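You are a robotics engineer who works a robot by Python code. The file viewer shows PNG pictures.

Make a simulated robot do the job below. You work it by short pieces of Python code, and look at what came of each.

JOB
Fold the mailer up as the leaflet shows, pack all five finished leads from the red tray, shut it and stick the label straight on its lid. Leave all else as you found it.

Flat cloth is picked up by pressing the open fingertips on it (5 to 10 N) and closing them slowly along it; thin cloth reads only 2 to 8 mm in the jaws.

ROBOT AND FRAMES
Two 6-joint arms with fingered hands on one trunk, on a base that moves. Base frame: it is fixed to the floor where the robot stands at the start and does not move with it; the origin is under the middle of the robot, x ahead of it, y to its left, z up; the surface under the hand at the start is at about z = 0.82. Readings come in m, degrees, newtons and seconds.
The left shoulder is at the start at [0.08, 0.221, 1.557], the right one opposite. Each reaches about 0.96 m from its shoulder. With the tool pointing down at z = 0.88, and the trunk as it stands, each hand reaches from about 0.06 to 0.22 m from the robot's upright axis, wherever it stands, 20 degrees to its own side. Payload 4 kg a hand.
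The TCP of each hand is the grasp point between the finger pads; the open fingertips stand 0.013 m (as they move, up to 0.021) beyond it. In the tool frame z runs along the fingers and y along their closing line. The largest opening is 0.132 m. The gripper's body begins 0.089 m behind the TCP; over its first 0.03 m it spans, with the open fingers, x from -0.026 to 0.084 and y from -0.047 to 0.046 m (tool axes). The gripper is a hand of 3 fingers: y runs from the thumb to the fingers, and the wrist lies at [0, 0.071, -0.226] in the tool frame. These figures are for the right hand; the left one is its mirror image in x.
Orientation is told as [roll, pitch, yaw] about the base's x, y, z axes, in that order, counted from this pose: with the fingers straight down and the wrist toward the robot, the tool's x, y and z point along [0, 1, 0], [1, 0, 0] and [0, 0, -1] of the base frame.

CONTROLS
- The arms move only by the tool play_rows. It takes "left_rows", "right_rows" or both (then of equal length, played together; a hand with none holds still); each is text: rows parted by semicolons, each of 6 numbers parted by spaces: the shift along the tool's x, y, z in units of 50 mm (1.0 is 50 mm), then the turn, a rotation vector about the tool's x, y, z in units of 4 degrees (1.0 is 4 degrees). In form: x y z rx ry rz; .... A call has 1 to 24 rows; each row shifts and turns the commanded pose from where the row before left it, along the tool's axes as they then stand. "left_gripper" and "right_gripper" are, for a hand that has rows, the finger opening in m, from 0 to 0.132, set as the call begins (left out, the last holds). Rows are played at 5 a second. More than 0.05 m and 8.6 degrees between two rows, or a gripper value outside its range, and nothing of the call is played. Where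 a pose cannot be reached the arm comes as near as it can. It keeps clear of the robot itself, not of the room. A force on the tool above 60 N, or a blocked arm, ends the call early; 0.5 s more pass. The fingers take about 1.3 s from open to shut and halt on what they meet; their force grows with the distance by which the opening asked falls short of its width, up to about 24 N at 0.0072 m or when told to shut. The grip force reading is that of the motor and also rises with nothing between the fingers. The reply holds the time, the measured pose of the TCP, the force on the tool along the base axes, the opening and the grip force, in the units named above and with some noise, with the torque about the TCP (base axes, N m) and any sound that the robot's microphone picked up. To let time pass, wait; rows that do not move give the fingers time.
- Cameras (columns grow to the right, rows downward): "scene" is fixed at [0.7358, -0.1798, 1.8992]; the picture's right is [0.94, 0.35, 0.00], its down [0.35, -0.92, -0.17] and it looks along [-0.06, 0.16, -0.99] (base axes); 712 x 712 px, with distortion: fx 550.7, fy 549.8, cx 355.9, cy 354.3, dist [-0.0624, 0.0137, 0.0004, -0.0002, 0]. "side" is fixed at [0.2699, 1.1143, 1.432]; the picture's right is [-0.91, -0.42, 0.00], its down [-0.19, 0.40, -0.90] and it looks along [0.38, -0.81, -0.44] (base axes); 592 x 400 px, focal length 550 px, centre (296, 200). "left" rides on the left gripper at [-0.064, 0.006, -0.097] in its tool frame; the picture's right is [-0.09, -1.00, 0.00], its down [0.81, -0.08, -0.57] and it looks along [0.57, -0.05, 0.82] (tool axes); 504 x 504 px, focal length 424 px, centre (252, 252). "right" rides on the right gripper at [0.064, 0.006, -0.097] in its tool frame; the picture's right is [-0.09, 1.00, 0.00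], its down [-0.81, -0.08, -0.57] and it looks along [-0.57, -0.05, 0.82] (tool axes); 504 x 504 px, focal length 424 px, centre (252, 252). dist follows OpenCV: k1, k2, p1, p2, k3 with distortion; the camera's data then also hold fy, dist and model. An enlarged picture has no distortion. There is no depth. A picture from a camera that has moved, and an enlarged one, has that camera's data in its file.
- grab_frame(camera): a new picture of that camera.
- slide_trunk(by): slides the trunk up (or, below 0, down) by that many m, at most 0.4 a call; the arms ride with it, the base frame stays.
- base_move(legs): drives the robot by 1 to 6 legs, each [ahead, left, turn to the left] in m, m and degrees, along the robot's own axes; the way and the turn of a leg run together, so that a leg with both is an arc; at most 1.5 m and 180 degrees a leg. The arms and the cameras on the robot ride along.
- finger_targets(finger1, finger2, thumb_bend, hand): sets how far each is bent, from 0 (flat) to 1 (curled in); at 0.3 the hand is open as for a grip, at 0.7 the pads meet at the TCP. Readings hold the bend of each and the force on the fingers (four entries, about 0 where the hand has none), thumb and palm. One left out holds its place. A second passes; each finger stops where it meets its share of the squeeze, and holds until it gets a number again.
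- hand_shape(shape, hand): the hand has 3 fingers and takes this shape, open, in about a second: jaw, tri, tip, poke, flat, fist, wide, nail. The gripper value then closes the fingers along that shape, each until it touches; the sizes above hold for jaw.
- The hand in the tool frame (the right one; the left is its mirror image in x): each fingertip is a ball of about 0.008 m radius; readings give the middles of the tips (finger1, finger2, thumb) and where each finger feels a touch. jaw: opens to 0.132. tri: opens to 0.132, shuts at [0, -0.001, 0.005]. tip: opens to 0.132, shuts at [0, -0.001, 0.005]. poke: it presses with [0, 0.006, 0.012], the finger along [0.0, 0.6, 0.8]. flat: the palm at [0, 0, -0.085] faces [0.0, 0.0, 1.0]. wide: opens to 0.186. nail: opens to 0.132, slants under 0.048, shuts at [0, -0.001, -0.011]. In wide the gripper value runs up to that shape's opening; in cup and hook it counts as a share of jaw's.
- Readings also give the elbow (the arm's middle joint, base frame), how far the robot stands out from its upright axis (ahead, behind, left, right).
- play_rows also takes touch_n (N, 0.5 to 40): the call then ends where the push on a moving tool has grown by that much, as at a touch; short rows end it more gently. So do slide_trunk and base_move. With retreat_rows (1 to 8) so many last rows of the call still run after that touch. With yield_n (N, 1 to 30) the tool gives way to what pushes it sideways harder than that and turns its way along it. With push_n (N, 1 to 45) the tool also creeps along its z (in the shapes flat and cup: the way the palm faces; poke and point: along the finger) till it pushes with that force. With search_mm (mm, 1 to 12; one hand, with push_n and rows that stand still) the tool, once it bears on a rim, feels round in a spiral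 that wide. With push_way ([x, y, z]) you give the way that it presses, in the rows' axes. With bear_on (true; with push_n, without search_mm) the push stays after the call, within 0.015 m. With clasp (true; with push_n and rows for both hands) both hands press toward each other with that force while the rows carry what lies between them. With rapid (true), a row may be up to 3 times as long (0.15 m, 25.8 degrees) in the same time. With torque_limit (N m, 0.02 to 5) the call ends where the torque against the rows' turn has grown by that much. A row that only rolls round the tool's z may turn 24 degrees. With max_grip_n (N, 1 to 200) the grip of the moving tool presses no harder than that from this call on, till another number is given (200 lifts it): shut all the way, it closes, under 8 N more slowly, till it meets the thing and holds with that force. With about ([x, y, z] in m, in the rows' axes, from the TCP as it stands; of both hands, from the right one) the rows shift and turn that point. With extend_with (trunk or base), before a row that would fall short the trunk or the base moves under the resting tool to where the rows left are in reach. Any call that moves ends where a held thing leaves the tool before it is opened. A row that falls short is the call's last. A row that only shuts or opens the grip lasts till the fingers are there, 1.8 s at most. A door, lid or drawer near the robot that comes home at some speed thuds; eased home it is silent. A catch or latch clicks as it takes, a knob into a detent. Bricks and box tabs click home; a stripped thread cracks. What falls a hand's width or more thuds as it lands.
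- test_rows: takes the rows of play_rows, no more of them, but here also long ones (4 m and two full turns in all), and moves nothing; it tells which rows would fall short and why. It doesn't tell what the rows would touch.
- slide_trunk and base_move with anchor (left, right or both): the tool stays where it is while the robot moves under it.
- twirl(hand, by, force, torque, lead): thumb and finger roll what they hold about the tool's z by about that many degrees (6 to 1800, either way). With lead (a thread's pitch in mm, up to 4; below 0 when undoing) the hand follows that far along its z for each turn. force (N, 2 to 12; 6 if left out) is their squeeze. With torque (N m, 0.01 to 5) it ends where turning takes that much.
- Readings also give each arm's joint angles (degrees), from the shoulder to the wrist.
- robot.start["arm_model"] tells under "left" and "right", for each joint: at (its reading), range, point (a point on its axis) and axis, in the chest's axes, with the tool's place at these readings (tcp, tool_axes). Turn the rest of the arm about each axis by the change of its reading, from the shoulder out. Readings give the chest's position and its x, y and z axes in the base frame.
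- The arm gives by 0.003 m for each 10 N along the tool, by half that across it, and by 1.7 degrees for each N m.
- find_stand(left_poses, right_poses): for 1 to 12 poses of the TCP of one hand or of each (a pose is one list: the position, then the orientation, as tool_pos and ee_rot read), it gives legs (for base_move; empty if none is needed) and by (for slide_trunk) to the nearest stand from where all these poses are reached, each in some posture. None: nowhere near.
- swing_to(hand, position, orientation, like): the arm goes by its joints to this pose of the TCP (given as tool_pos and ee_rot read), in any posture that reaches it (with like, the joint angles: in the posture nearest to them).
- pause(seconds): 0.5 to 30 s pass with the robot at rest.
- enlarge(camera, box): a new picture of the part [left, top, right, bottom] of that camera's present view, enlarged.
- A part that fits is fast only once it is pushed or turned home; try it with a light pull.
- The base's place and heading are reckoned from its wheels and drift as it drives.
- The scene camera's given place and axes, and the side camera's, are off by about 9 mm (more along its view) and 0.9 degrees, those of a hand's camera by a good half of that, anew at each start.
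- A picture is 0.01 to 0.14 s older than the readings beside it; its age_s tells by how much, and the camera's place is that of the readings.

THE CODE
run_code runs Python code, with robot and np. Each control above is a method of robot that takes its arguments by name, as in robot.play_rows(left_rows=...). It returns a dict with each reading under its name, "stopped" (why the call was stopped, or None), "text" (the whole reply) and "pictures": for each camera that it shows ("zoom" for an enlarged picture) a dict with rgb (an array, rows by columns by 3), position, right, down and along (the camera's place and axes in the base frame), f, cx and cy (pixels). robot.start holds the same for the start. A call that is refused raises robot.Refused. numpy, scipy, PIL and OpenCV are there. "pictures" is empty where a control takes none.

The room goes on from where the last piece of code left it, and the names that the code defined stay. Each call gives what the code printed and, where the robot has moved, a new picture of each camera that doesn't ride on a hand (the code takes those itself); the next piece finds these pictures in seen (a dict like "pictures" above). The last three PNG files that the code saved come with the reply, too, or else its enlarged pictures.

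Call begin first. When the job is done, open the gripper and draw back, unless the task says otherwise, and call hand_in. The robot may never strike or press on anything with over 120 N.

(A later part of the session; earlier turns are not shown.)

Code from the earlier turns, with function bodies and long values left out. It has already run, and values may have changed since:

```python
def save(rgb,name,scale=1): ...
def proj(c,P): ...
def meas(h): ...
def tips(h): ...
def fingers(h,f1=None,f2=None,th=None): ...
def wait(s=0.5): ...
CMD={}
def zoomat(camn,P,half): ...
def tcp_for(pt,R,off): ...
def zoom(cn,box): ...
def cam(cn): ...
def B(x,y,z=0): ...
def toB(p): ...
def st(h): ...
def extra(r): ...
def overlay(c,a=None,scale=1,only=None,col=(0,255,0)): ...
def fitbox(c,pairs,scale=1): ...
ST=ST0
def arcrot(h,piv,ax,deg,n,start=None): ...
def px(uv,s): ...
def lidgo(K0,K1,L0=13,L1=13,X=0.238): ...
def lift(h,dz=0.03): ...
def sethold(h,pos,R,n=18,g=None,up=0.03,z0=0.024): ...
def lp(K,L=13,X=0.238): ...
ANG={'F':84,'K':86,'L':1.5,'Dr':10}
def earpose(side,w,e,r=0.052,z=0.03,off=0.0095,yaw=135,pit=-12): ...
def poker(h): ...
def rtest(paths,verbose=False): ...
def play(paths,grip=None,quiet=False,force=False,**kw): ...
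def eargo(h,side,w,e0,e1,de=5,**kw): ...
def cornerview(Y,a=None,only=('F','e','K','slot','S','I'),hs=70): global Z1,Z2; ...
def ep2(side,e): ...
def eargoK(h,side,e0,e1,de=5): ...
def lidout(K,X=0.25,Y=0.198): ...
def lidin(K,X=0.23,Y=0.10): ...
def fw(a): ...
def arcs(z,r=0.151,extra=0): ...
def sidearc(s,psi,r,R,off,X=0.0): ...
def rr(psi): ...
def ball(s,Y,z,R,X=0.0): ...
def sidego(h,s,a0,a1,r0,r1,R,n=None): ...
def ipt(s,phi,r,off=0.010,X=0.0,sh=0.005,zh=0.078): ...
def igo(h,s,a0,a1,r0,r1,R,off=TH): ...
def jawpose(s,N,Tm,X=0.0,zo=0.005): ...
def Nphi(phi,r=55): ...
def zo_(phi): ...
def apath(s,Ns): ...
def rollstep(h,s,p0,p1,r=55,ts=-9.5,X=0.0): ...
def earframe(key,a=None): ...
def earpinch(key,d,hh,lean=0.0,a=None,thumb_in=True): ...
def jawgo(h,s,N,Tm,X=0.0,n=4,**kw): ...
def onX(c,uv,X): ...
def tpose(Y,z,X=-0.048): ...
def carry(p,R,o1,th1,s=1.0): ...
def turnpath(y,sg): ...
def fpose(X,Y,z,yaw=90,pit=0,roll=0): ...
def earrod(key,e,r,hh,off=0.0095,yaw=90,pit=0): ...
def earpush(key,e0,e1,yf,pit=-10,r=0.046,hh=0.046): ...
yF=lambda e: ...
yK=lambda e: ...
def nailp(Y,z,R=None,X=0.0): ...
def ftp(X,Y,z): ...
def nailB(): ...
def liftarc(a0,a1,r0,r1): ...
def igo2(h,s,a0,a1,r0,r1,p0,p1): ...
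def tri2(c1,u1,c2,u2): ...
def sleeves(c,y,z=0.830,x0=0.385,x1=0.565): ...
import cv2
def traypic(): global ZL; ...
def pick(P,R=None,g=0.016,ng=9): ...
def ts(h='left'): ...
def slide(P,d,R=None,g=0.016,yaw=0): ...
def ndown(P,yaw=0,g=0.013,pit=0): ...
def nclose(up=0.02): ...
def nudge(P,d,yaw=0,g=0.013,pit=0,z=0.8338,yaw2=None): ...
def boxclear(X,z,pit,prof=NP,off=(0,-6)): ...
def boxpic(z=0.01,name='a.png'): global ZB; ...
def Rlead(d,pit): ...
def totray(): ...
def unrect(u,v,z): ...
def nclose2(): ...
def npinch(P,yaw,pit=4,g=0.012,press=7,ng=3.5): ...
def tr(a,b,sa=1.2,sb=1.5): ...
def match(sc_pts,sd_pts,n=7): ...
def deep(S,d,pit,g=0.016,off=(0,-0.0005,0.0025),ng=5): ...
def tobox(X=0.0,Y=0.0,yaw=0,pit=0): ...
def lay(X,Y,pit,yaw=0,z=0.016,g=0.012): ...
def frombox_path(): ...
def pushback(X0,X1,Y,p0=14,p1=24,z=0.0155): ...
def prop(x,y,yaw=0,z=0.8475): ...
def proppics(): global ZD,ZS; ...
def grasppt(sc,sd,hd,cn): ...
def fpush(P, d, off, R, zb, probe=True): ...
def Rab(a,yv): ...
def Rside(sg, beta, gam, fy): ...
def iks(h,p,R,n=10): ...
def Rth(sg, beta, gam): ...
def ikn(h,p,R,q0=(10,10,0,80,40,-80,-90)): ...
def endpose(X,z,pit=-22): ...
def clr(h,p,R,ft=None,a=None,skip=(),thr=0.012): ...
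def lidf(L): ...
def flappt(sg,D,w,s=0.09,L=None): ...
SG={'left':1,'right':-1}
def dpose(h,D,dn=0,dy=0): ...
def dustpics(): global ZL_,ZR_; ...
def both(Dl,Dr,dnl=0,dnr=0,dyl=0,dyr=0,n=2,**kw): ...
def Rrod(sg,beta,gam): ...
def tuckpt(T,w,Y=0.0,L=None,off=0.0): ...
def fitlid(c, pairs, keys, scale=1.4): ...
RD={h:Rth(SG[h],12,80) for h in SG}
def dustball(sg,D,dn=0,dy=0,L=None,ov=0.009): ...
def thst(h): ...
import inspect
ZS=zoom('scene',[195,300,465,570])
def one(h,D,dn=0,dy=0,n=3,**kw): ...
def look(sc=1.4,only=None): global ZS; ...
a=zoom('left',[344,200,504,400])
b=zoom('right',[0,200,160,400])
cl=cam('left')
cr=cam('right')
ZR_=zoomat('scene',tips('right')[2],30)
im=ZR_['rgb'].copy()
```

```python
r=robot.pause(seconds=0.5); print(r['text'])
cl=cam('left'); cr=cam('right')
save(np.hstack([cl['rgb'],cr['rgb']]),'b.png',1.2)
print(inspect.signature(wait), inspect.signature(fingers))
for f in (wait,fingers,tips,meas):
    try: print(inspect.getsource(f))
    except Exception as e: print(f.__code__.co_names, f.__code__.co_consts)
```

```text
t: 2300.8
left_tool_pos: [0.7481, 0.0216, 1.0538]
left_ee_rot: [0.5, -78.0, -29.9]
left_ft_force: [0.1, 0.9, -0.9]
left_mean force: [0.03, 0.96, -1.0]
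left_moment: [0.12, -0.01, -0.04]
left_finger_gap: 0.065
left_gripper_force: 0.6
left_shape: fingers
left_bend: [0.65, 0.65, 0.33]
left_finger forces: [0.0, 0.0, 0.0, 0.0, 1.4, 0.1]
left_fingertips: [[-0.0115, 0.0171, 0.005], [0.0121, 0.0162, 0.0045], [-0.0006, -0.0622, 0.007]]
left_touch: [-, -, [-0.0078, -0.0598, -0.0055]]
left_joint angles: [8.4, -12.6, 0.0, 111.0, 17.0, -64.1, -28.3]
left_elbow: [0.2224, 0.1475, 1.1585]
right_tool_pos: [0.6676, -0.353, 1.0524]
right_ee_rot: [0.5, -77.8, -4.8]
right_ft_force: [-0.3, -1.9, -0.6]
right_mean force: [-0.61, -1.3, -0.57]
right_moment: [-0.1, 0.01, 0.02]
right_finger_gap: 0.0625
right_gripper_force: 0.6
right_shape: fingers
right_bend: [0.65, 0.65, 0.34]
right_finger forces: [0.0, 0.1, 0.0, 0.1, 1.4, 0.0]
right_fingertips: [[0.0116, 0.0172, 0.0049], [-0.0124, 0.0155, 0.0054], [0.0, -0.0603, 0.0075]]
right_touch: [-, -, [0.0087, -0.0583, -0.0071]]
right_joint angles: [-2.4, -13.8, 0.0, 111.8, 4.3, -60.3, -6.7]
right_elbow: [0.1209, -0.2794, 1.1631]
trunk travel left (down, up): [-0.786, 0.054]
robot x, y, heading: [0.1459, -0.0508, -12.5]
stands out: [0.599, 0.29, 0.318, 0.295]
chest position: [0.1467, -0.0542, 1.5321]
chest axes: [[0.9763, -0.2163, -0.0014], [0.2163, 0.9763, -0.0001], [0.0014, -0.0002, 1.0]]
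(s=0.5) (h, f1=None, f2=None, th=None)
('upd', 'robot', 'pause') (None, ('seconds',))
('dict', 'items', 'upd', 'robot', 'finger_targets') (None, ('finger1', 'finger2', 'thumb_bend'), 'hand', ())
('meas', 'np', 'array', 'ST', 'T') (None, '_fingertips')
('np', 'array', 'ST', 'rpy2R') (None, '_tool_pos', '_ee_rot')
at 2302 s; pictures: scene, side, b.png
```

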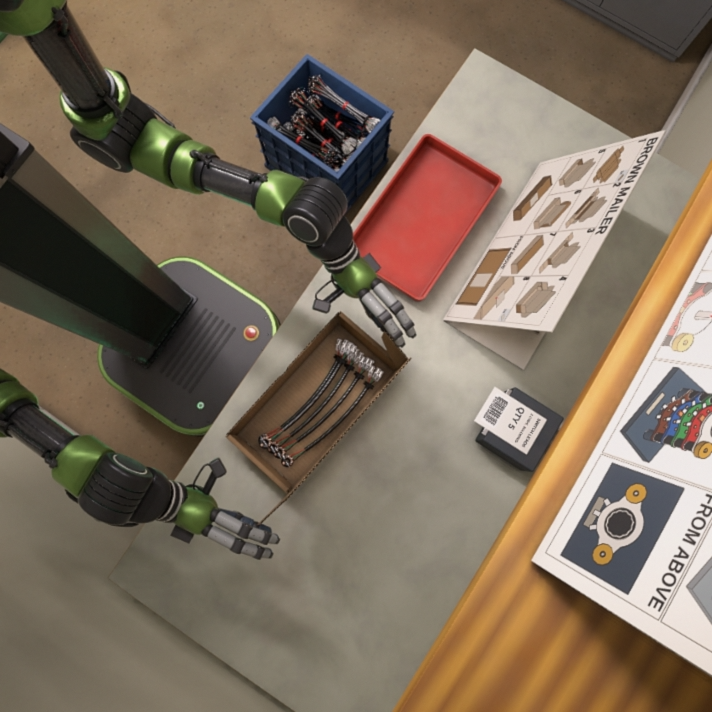

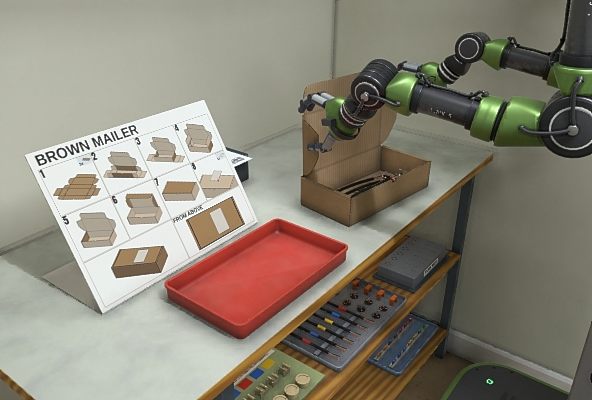

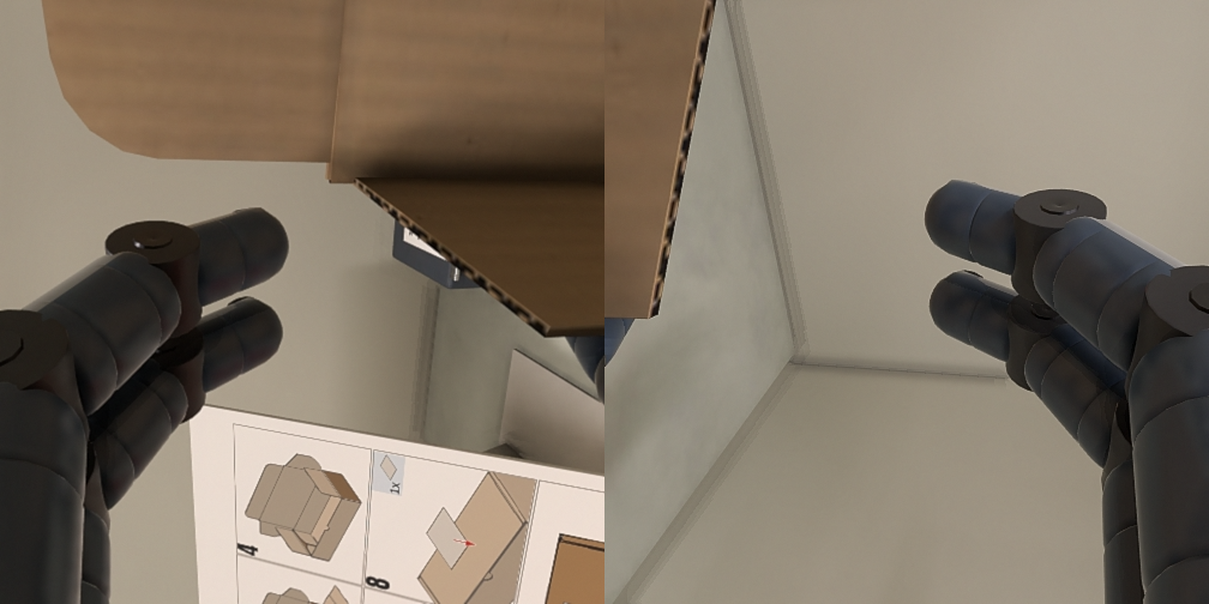

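```python
r=play({h:[CMD[h]]*4 for h in ('left','right')},grip={'left':0.11,'right':0.11},quiet=True); print(extra(r))
for i in range(3):
    wait(0.5)
    for h in ('left','right'): thst(h); print('   ',ST[h+'_fingertips'],ST.get(h+'_shape'))
dustpics()
```

```text
l th [41.8, 165.0, 169.8] F [-0.3  1.5 -0.3] ff [0.1, 0.0] 0.8 n [-16.9, -4.9, 4.0] tool [-8.2, 0.7, -17.9]
    [[-0.012, 0.0621, 0.005], [0.0122, 0.0635, 0.0052], [-0.0007, -0.0649, 0.003]] jaw
r th [98.1, -217.7, 168.5] F [ 0.7 -0.3 -0.5] ff [0.1, 0.0] 0.5 n [-16.4, 2.5, 3.8] tool [6.6, 1.0, -15.2]
    [[0.0122, 0.0628, 0.0046], [-0.0123, 0.0618, 0.0057], [-0.0004, -0.0645, 0.0048]] jaw
l th [43.0, 166.0, 170.2] F [-0.6  0.6 -0.7] ff [0.1, 0.0] 0.8 n [-17.5, -6.3, 3.8] tool [-8.5, 0.9, -17.1]
    [[-0.012, 0.0621, 0.005], [0.0122, 0.0635, 0.0052], [0.0005, -0.0644, 0.0041]] jaw
r th [97.1, -217.7, 168.9] F [-0.6  0.6 -0.9] ff [0.0, 0.0] 0.7 n [-16.2, 4.4, 4.3] tool [8.6, 1.8, -15.7]
    [[0.0122, 0.0628, 0.0046], [-0.0123, 0.0618, 0.0057], [-0.0001, -0.0644, 0.0037]] jaw
l th [44.5, 165.0, 172.3] F [ 0.2  0.8 -1. ] ff [0.0, 0.0] 0.9 n [-17.6, -4.7, 3.6] tool [-7.7, 3.0, -16.3]
    [[-0.012, 0.0621, 0.005], [0.0122, 0.0635, 0.0052], [-0.0002, -0.062, 0.0052]] jaw
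r th [97.2, -217.8, 168.9] F [ 0.1 -0.7 -0.7] ff [0.0, 0.1] 0.8 n [-16.4, 3.2, 4.1] tool [7.6, 1.5, -16.2]
    [[0.0122, 0.0628, 0.0046], [-0.0123, 0.0618, 0.0057], [-0.0001, -0.0644, 0.0037]] jaw
at 2304 s; pictures: scene, side, a.png, b.png
```

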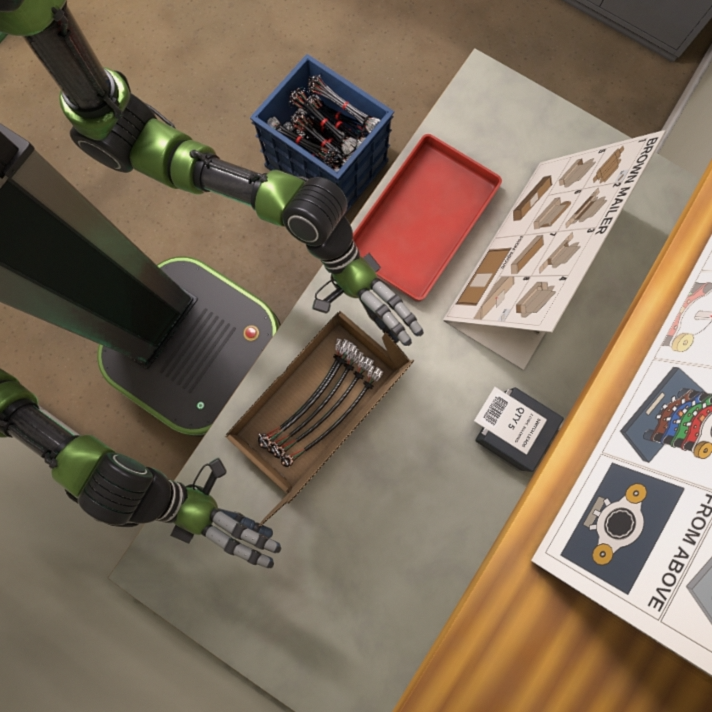

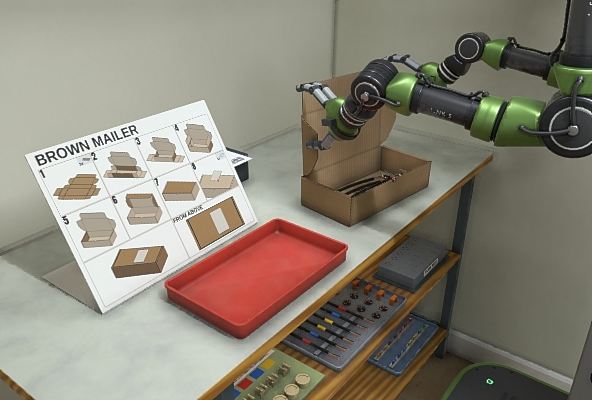

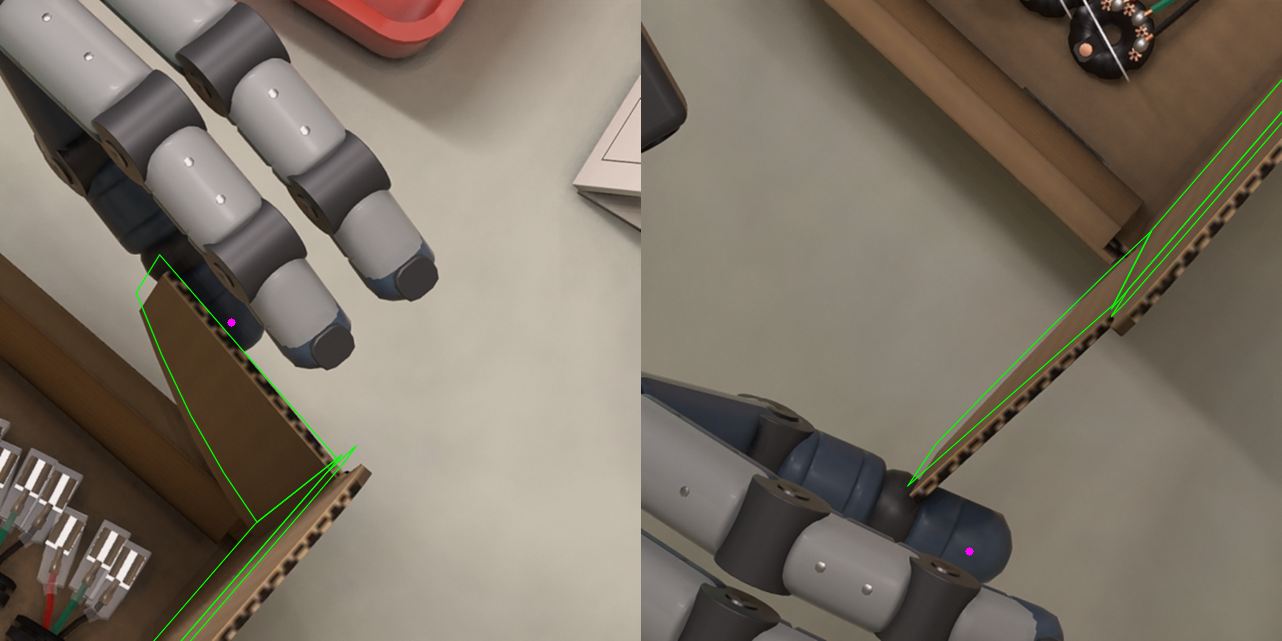

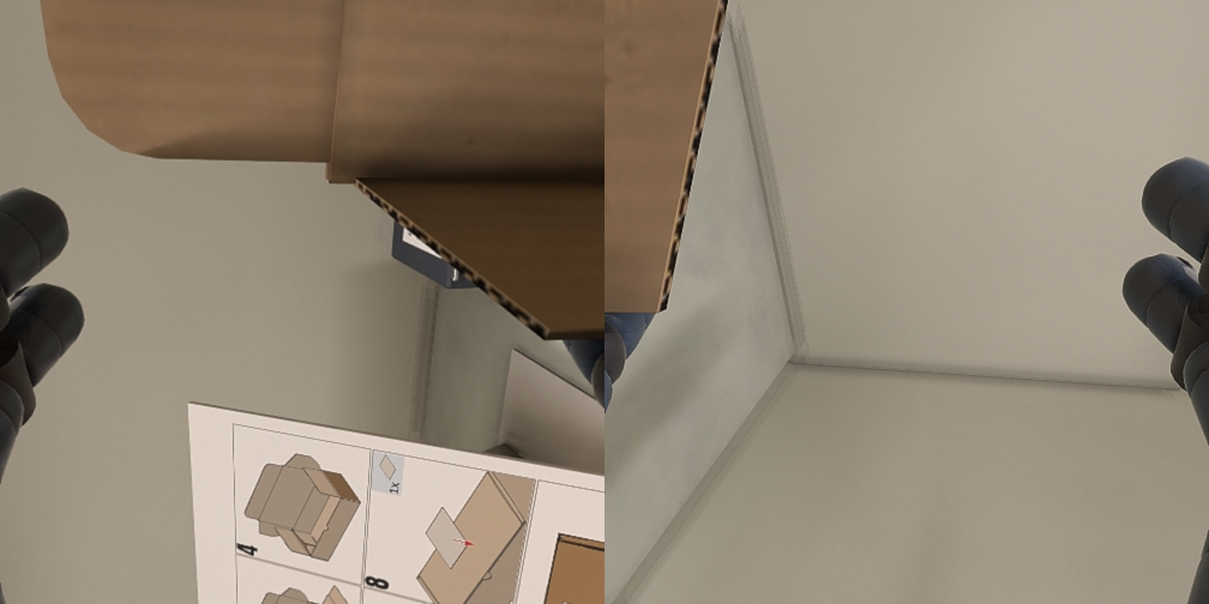

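```python
ANG['L']=-5.3
OV={'left':0.017,'right':0.016}
OT={'left':np.array([0,-0.064,0.0042]),'right':np.array([0,-0.064,0.0042])}
def dpose(h,D,dn=0,dy=0): return (tcp_for(dustball(SG[h],D,dn,dy,ov=OV[h]),RD[h],OT[h]),RD[h])
for D in (77,80,90,100,110,120,130): print(D,(toB(dustball(1,D,ov=0.017))*1000).round(1))
one('left',90,-0.001,0)
one('left',104,-0.001,0)
ANG['Dl']=104
dustpics()
```

```text
77 [ 43.  168.6 169.4]
80 [ 42.4 165.4 169.5]
90 [ 41.4 157.5 169.6]
100 [ 41.8 149.8 169.5]
110 [ 43.5 142.5 169.4]
120 [ 46.3 135.9 169.1]
130 [ 50.  130.  168.7]
l th [41.8, 157.5, 169.6] F [-0.1  1.2  0.9] ff [0.0, 0.0] 1.5 n [-1.1, -7.5, 0.1] tool [-7.8, -0.2, 0.0]
r th [97.1, -217.8, 168.9] F [-0.7 -0.9  0.8] ff [0.0, 0.0] 1.1 n [-17.0, 4.0, 4.5] tool [8.5, 0.8, -16.3]
l th [41.2, 147.9, 170.7] F [-0.9  2.1  0.2] ff [0.0, 0.0] 1.7 n [0.5, -6.5, -0.0] tool [-6.0, 0.3, 1.2]
r th [97.3, -217.9, 168.9] F [ 0.4 -1.  -0.6] ff [0.0, 0.1] 1.3 n [-16.7, 3.7, 4.0] tool [8.1, 0.4, -16.0]
at 2308 s; pictures: scene, side, a.png, b.png
```

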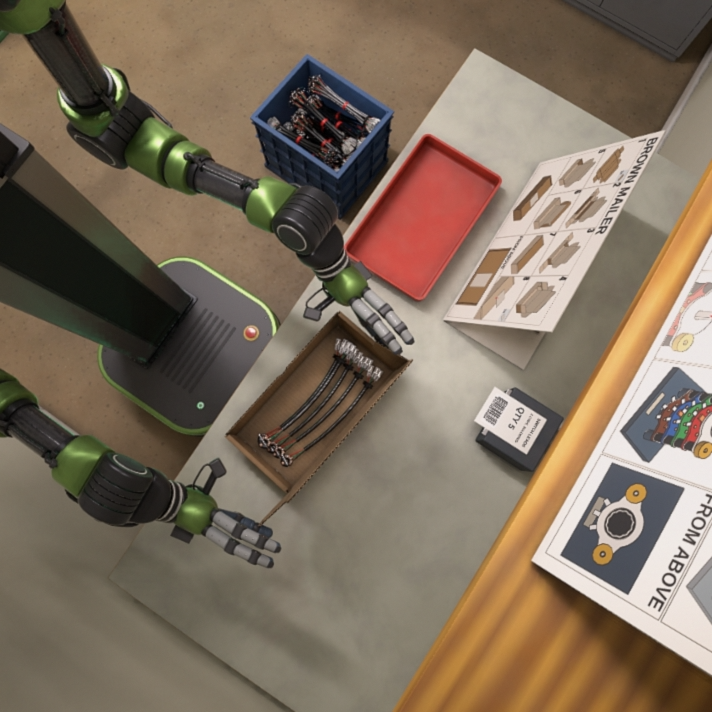

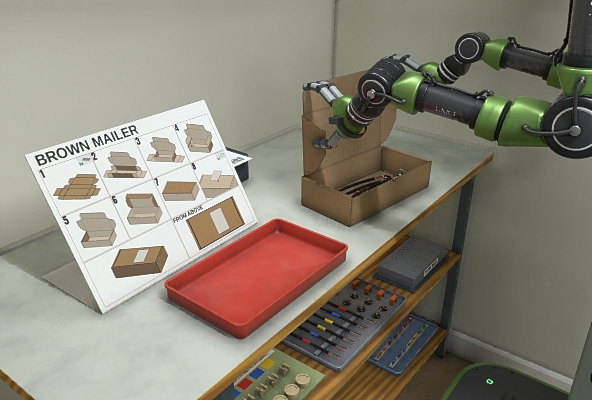

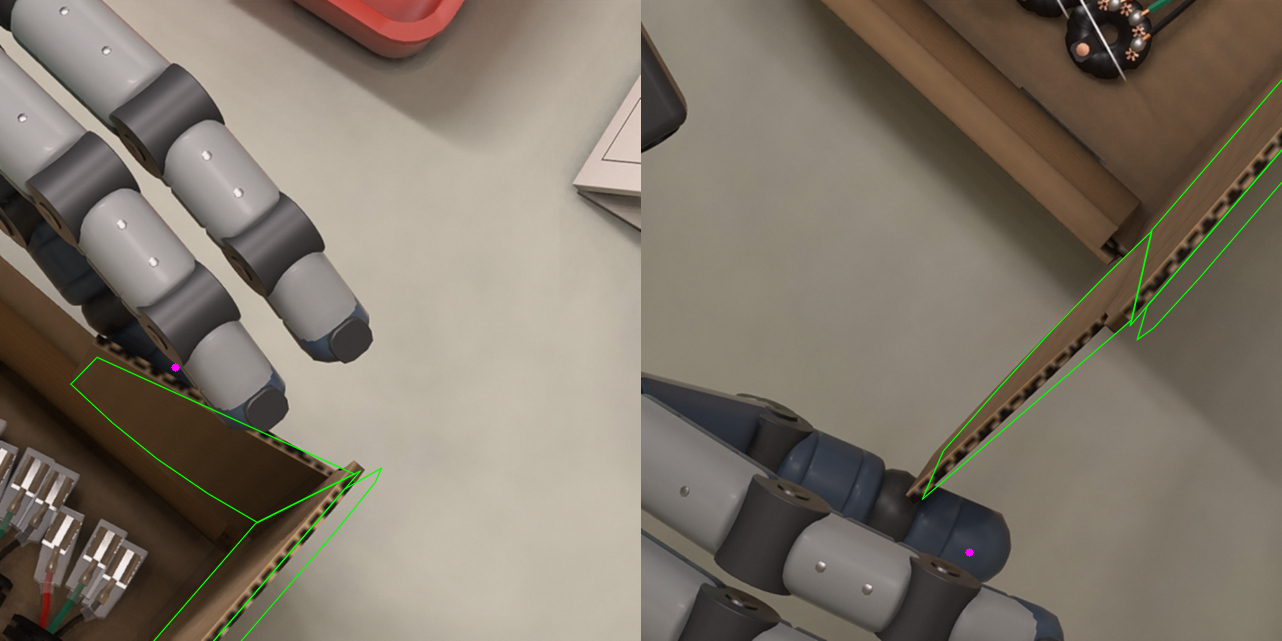

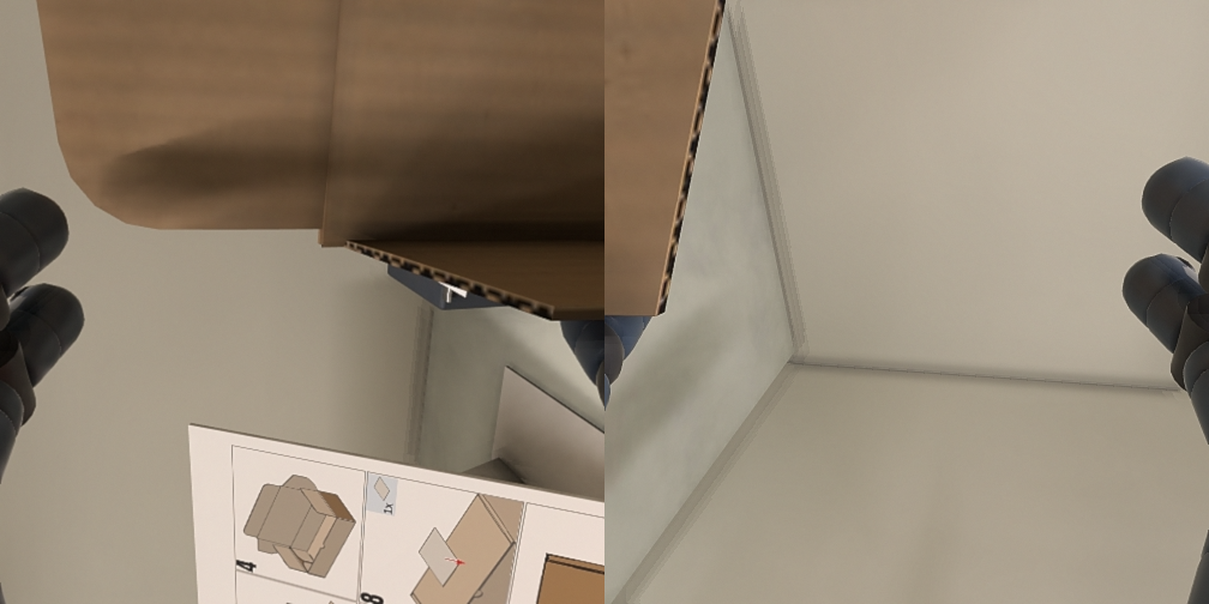

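```python
RD['left']=Rth(1,5,80)
one('left',118,-0.001,0)
one('left',132,-0.001,0)
ANG['Dl']=128; ANG['L']=-4.2
dustpics()
st('left')
```

```text
l th [46.0, 138.6, 169.9] F [-0.3  2.1  0.1] ff [0.0, 0.0] 2.1 n [6.1, -7.8, -5.3] tool [-6.4, -4.6, 7.4]
r th [97.2, -218.1, 168.9] F [ 0.2 -2.5  0.7] ff [0.1, 0.0] 2.1 n [-16.9, 3.6, 4.5] tool [8.0, 0.8, -16.4]
l th [52.2, 130.7, 168.1] F [-0.9  2.   1.3] ff [0.0, 0.0] 2.4 n [6.8, -6.3, -8.3] tool [-4.8, -7.6, 8.1]
r th [96.9, -218.4, 169.0] F [ 0.2 -4.  -0.1] ff [0.0, 0.0] 2.6 n [-16.4, 2.5, 4.5] tool [6.9, 0.8, -16.2]
l tips [[61.8, 116.2, 293.6], [66.2, 140.0, 295.1], [52.2, 130.7, 168.1]] F [-0.9  2.   1.3] ff [0.0, 0.0, 0.1, 0.0, 2.4, 0.0] touch [None, None, [59.0, 124.4, 159.8]]
at 2311 s; pictures: scene, side, a.png, b.png
```

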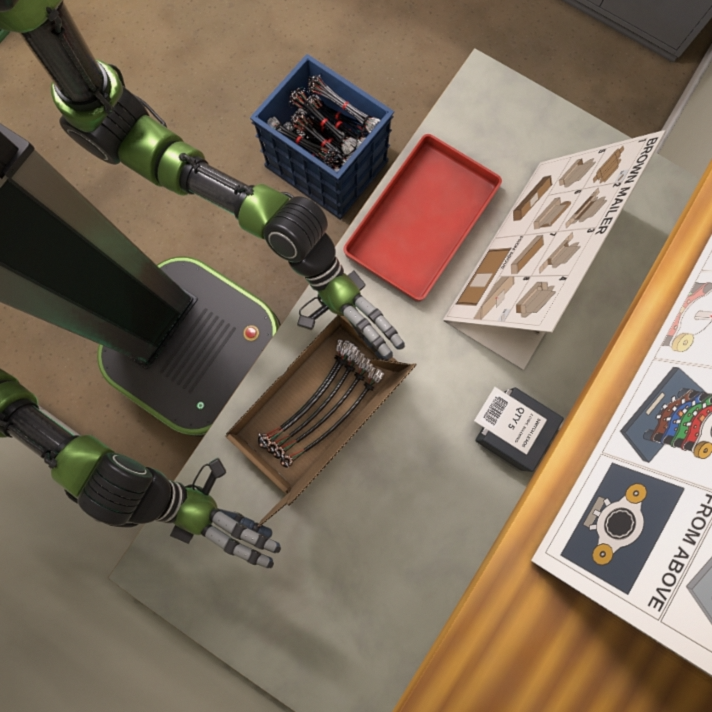

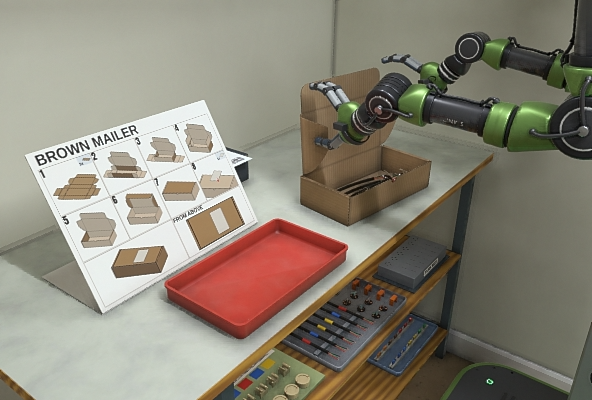

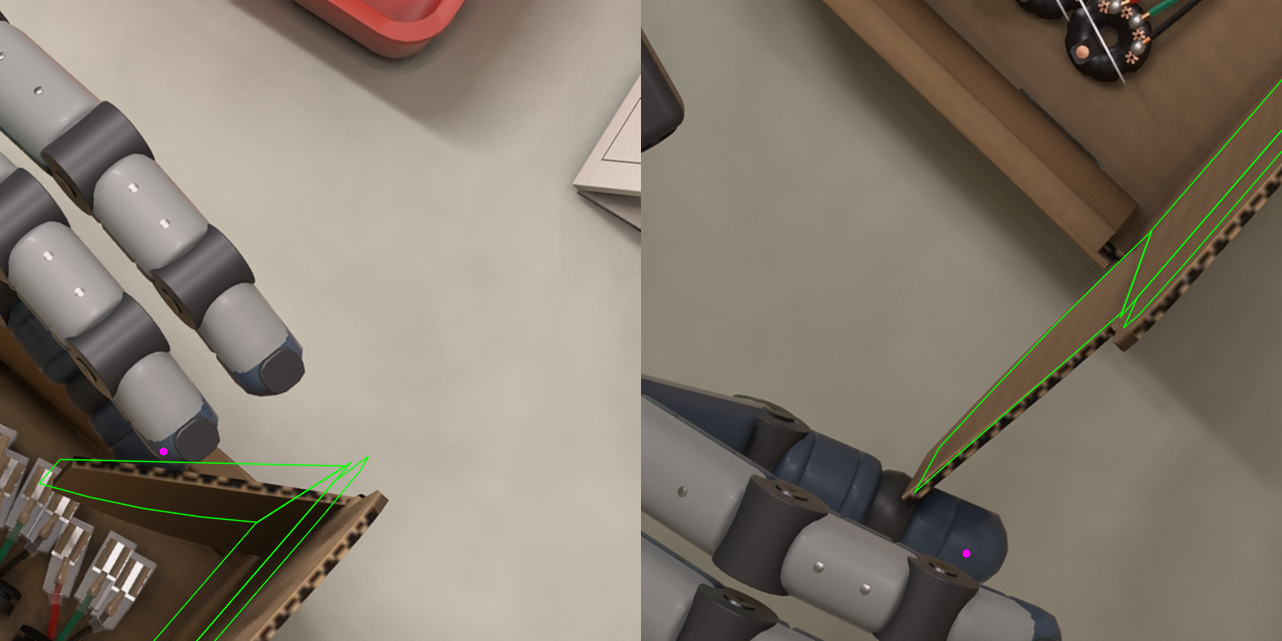

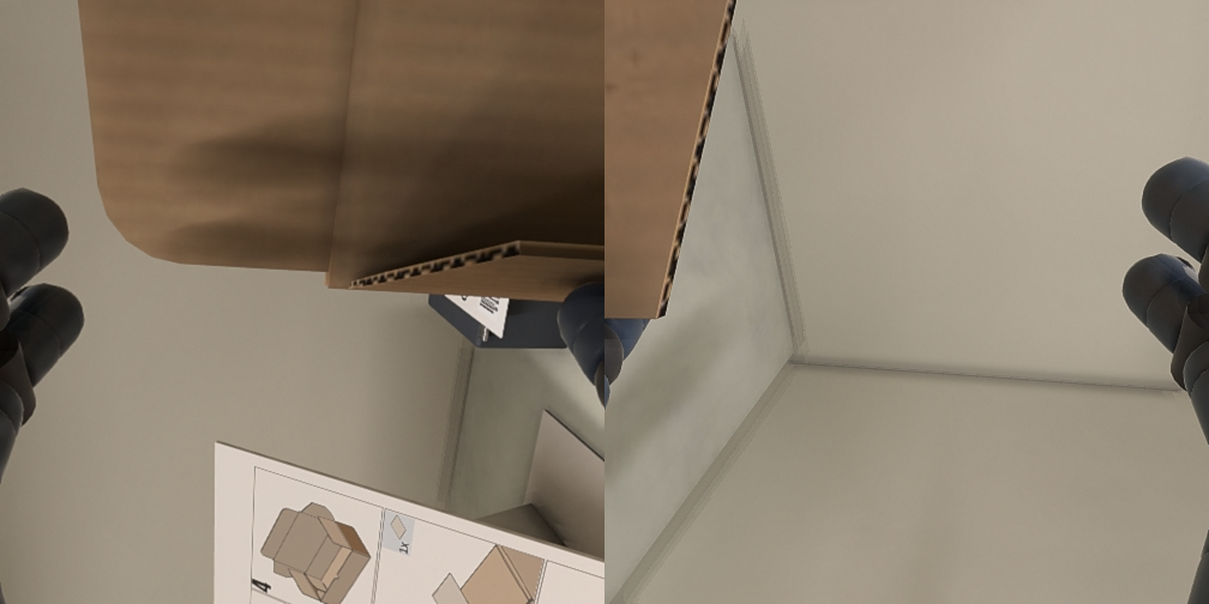

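```python
one('left',132,-0.001,-0.007)
ZL1=zoomat('scene',B(0.06,0.18,0.17),45)
one('left',118,0.003,0)
one('left',100,0.003,0)
one('left',85,0.003,0.004)
ANG['Dl']=90
dustpics()
save(overlay(ZL1,None,0.9,only=['L','Dl','T']),'c.png')
```

```text
l th [48.7, 122.9, 165.8] F [-0.6  1.6  0.4] ff [0.0, 0.0] 2.0 n [6.8, -6.6, -7.3] tool [-5.4, -8.4, 7.2]
r th [97.1, -218.3, 168.9] F [-0.1 -3.   1.1] ff [0.0, 0.0] 2.5 n [-16.9, 2.9, 4.9] tool [7.4, 1.1, -16.6]
l th [39.0, 136.6, 168.1] F [0.5 0.5 0.8] ff [0.0, 0.1] 0.5 n [2.8, -8.4, 0.8] tool [-8.5, 0.8, 3.7]
r th [97.3, -217.9, 168.9] F [-0.  -1.1 -0.3] ff [0.0, 0.0] 1.3 n [-17.3, 4.0, 4.1] tool [8.5, 0.3, -16.5]
l th [35.3, 149.2, 169.5] F [ 0.9  0.9 -0.3] ff [0.0, 0.1] 0.2 
r th [97.2, -217.9, 168.9] F [ 0.2 -1.1 -0.1] ff [0.0, 0.0] 0.9 n [-16.1, 5.3, 4.4] tool [9.5, 0.9, -15.1]
l th [35.8, 163.9, 169.3] F [ 0.1 -0.1  0.5] ff [0.1, 0.1] 0.0 
r th [98.1, -217.7, 168.9] F [ 0.8 -0.4 -0.6] ff [0.0, 0.0] 0.8 n [-16.6, 4.3, 4.5] tool [8.5, 1.1, -15.1]
at 2317 s; pictures: scene, side, a.png, b.png, c.png
```

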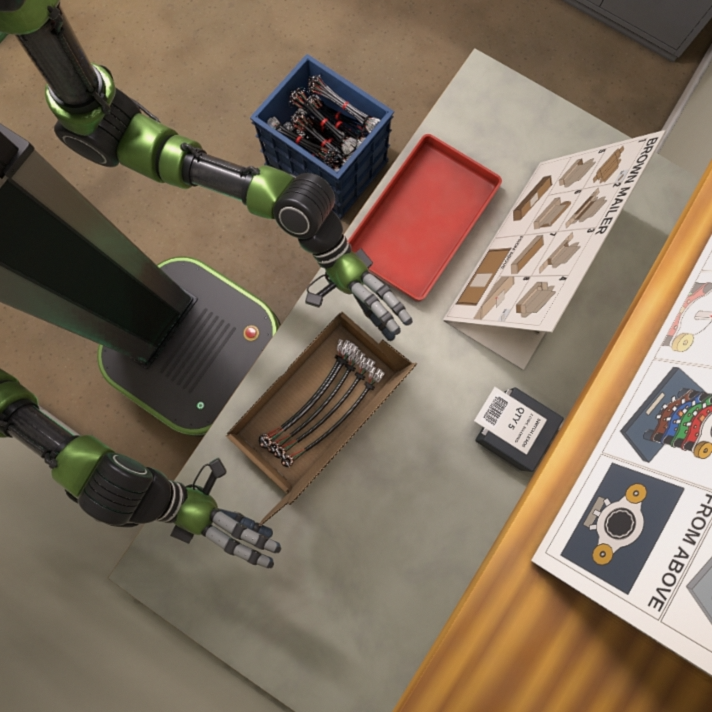

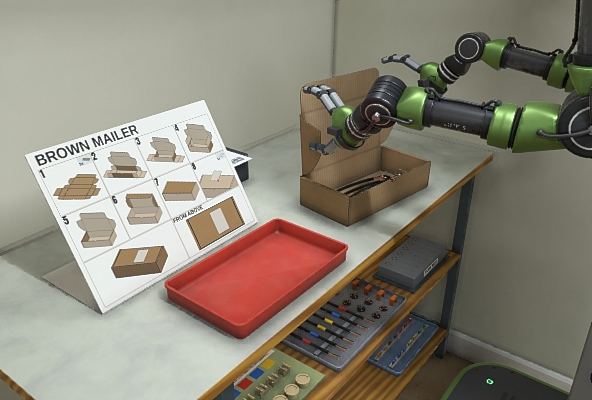

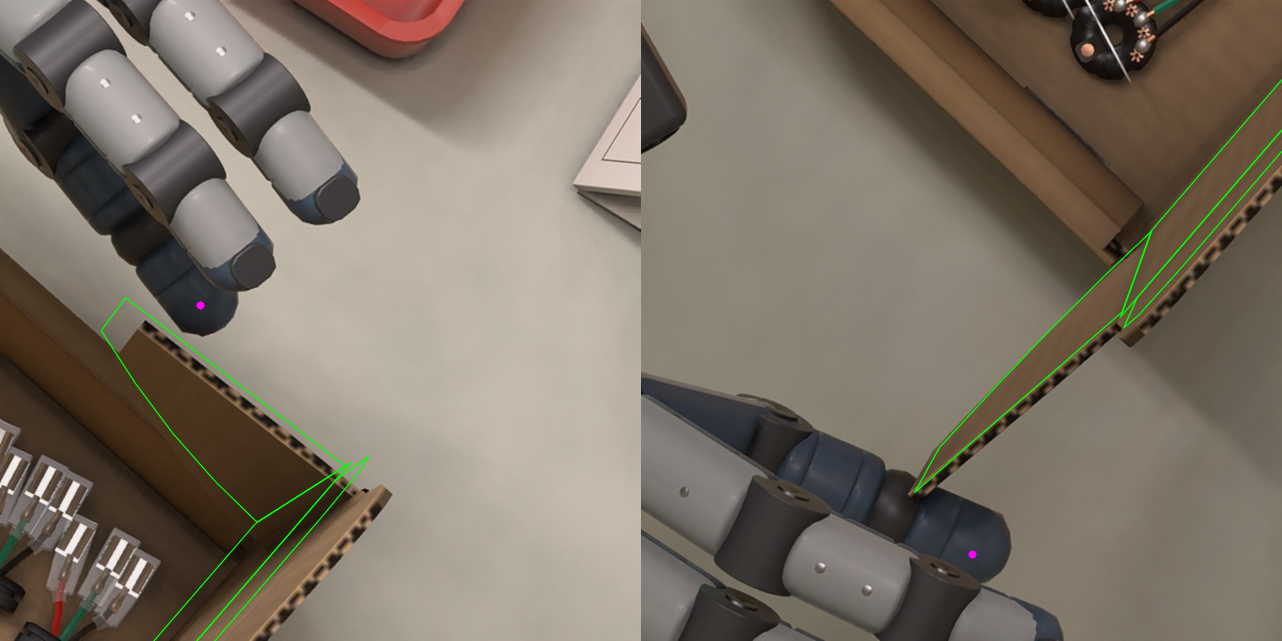

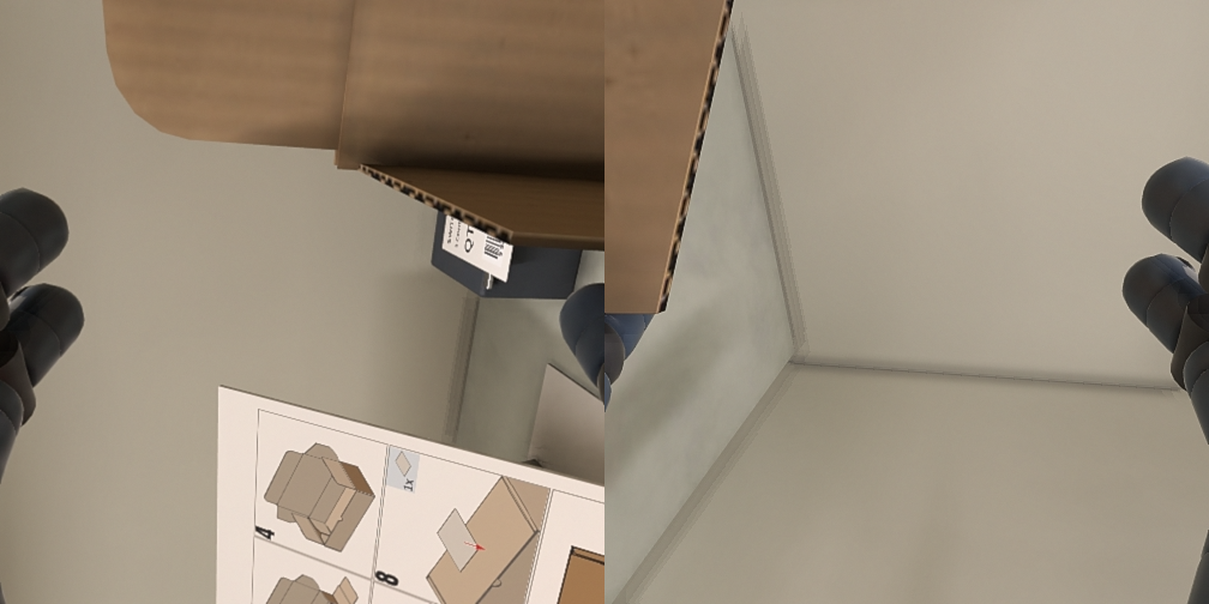

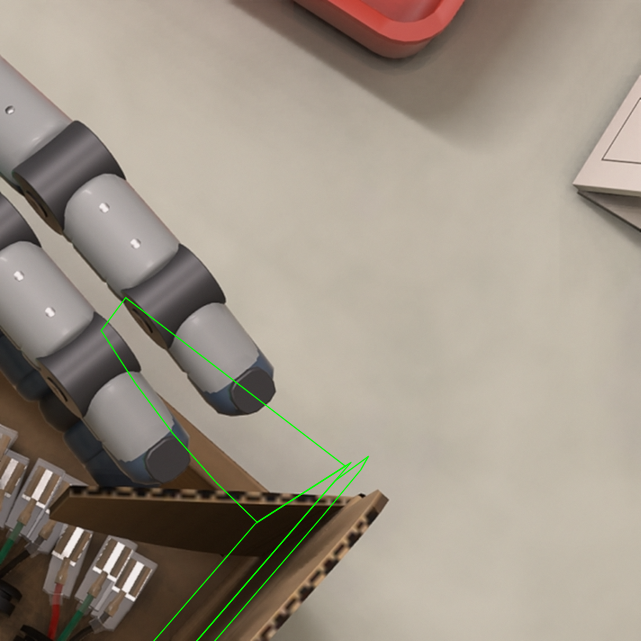

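```python
look()
```

```text
at 2317 s; pictures: a.png, b.png
```

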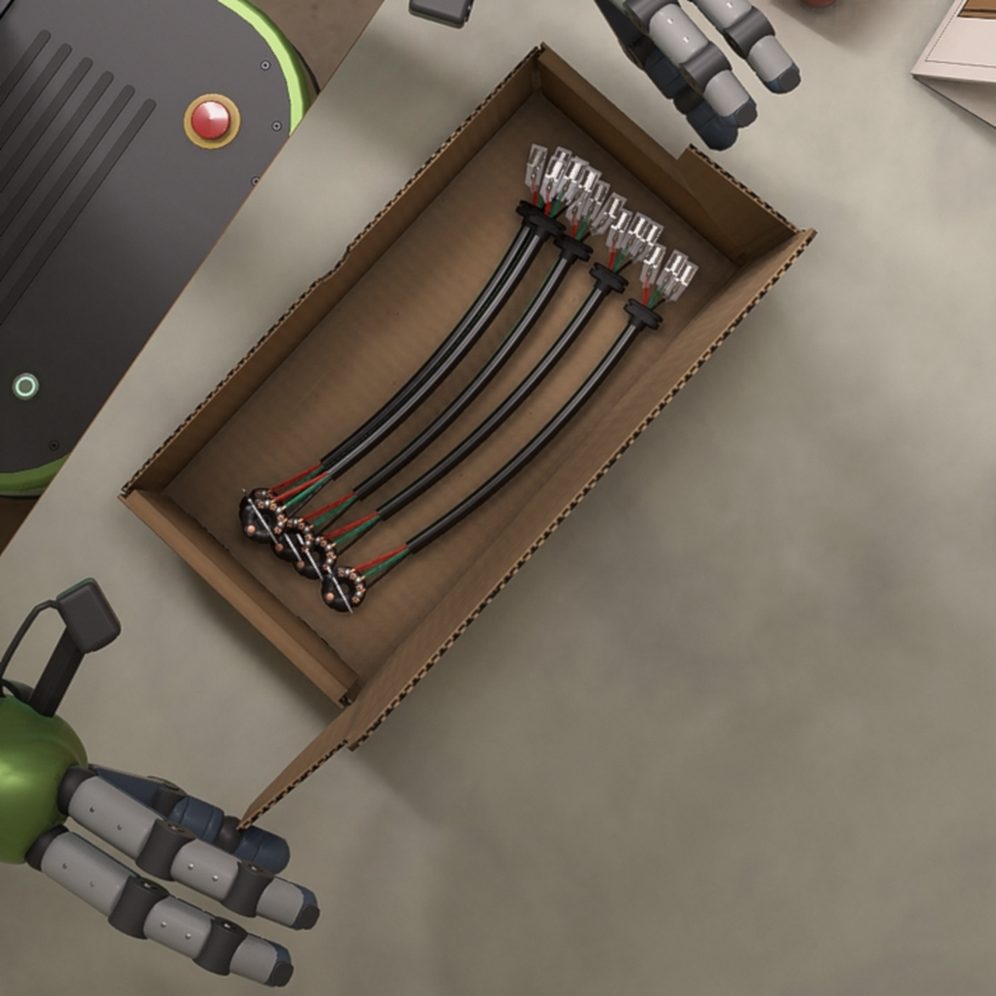

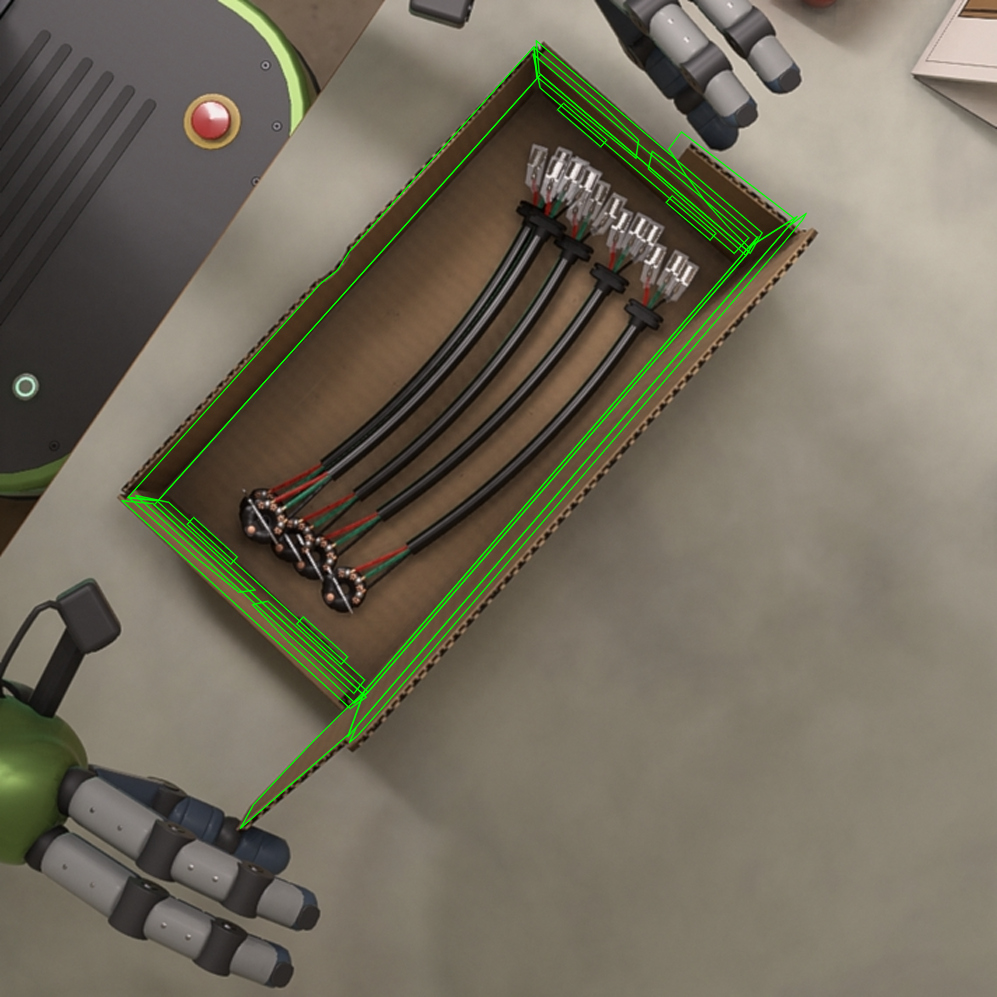

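```python
fitbox(ZS,[((-77.5,158,75),(542,45)),((-77.5,-158,75),(121,496)),((73,-158,76),(344,704))],1.4)
fitlid(ZS,[(lambda:flappt(1,ANG['Dl'],0.0635,0.122),(692,146)),(lambda:flappt(-1,ANG['Dr'],0.0635,0.122),(243,826)),(lambda:flappt(1,0,0,0.148),(801,232)),(lambda:flappt(-1,0,0,0.148),(345,740)),(lambda:tuckpt(ANG['T'],0.066,0.13),(808,243)),],['L','Dl','Dr','T'])
for h in ('left','right'): thst(h)
print((flappt(1,0,0,0.093)*1000).round(1), (toB(dustball(-1,ANG['Dr'],ov=0.016))*1000).round(1))
def mv(h,c,R=None,n=None,stat=True,**kw):
    from scipy.spatial.transform import Rotation as Rot, Slerp
    R=CMD[h][1] if R is None else R
    sl=Slerp([0,1],Rot.from_matrix([CMD[h][1],R])); c0=CMD[h][0]+CMD[h][1]@np.array(OT[h]); c1=np.array(c)
    ang=np.degrees(np.linalg.norm(Rot.from_matrix(CMD[h][1].T@R).as_rotvec()))
    if n is None: n=int(max(2,np.ceil(np.linalg.norm(c1-c0)/0.012),np.ceil(ang/4)))
    path=[]
    for i in range(n):
        t=(i+1)/n; Ri=sl(t).as_matrix(); path.append((tcp_for(c0+(c1-c0)*t,Ri,OT[h]),Ri))
    r=play({h:path},quiet=True,**kw); wait(0.5); e=extra(r)
    if e: print(e)
    if stat:
        for k in ('left','right'): thst(k)
    return r
def Bm(x,y,z): return B(x/1000,y/1000,z/1000)
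RD['left']=Rth(1,5,82)
mv('left',Bm(40,168,169),RD['left'])
mv('left',Bm(98,165,169))
mv('left',Bm(98,157,169))
dustpics()
```

```text
box [ 0.4999  0.0454 -8.5296] [ 0.4 -1.   2.1  2.3 -2.4 -1.3]
{'L': -5.2, 'Dl': 91.8, 'Dr': 8.0, 'T': 0.3} [-4.1 -3.5 -4.7  3.9  3.9 -4.3  5.2  1.5 -0.9  1. ]
l th [32.1, 164.2, 169.3] F [ 0.1 -0.1  0.5] ff [0.1, 0.1] 0.0 
r th [99.1, -216.6, 168.9] F [ 0.8 -0.3 -0.6] ff [0.0, 0.0] 0.8 n [-16.7, 4.0, 4.5] tool [8.5, 1.1, -15.1]
[ 86.4 147.5 168. ] [  94.6 -216.4  164.2]
l th [39.7, 165.6, 170.5] F [ 0.  -0.9 -0.1] ff [0.1, 0.1] 0.0 
r th [98.1, -217.5, 167.8] F [ 1.  -0.9  0.9] ff [0.0, 0.0] 0.8 n [-15.4, 4.4, 5.0] tool [7.9, 0.5, -14.9]
l th [95.2, 164.7, 169.2] F [ 0.   0.2 -0.8] ff [0.1, 0.1] 0.0 
r th [98.7, -216.0, 167.7] F [-0.1 -0.2  0.1] ff [0.1, 0.1] 0.7 n [-16.5, 2.9, 3.9] tool [7.9, -0.7, -15.1]
l th [95.7, 156.6, 169.0] F [-0.6 -0.4  0.3] ff [0.1, 0.0] 0.0 
r th [99.0, -216.5, 169.3] F [ 0.5 -0.9  0. ] ff [0.0, 0.0] 0.5 n [-17.2, 3.2, 3.9] tool [7.9, 0.6, -16.0]
at 2321 s; pictures: scene, side, a.png, b.png
```

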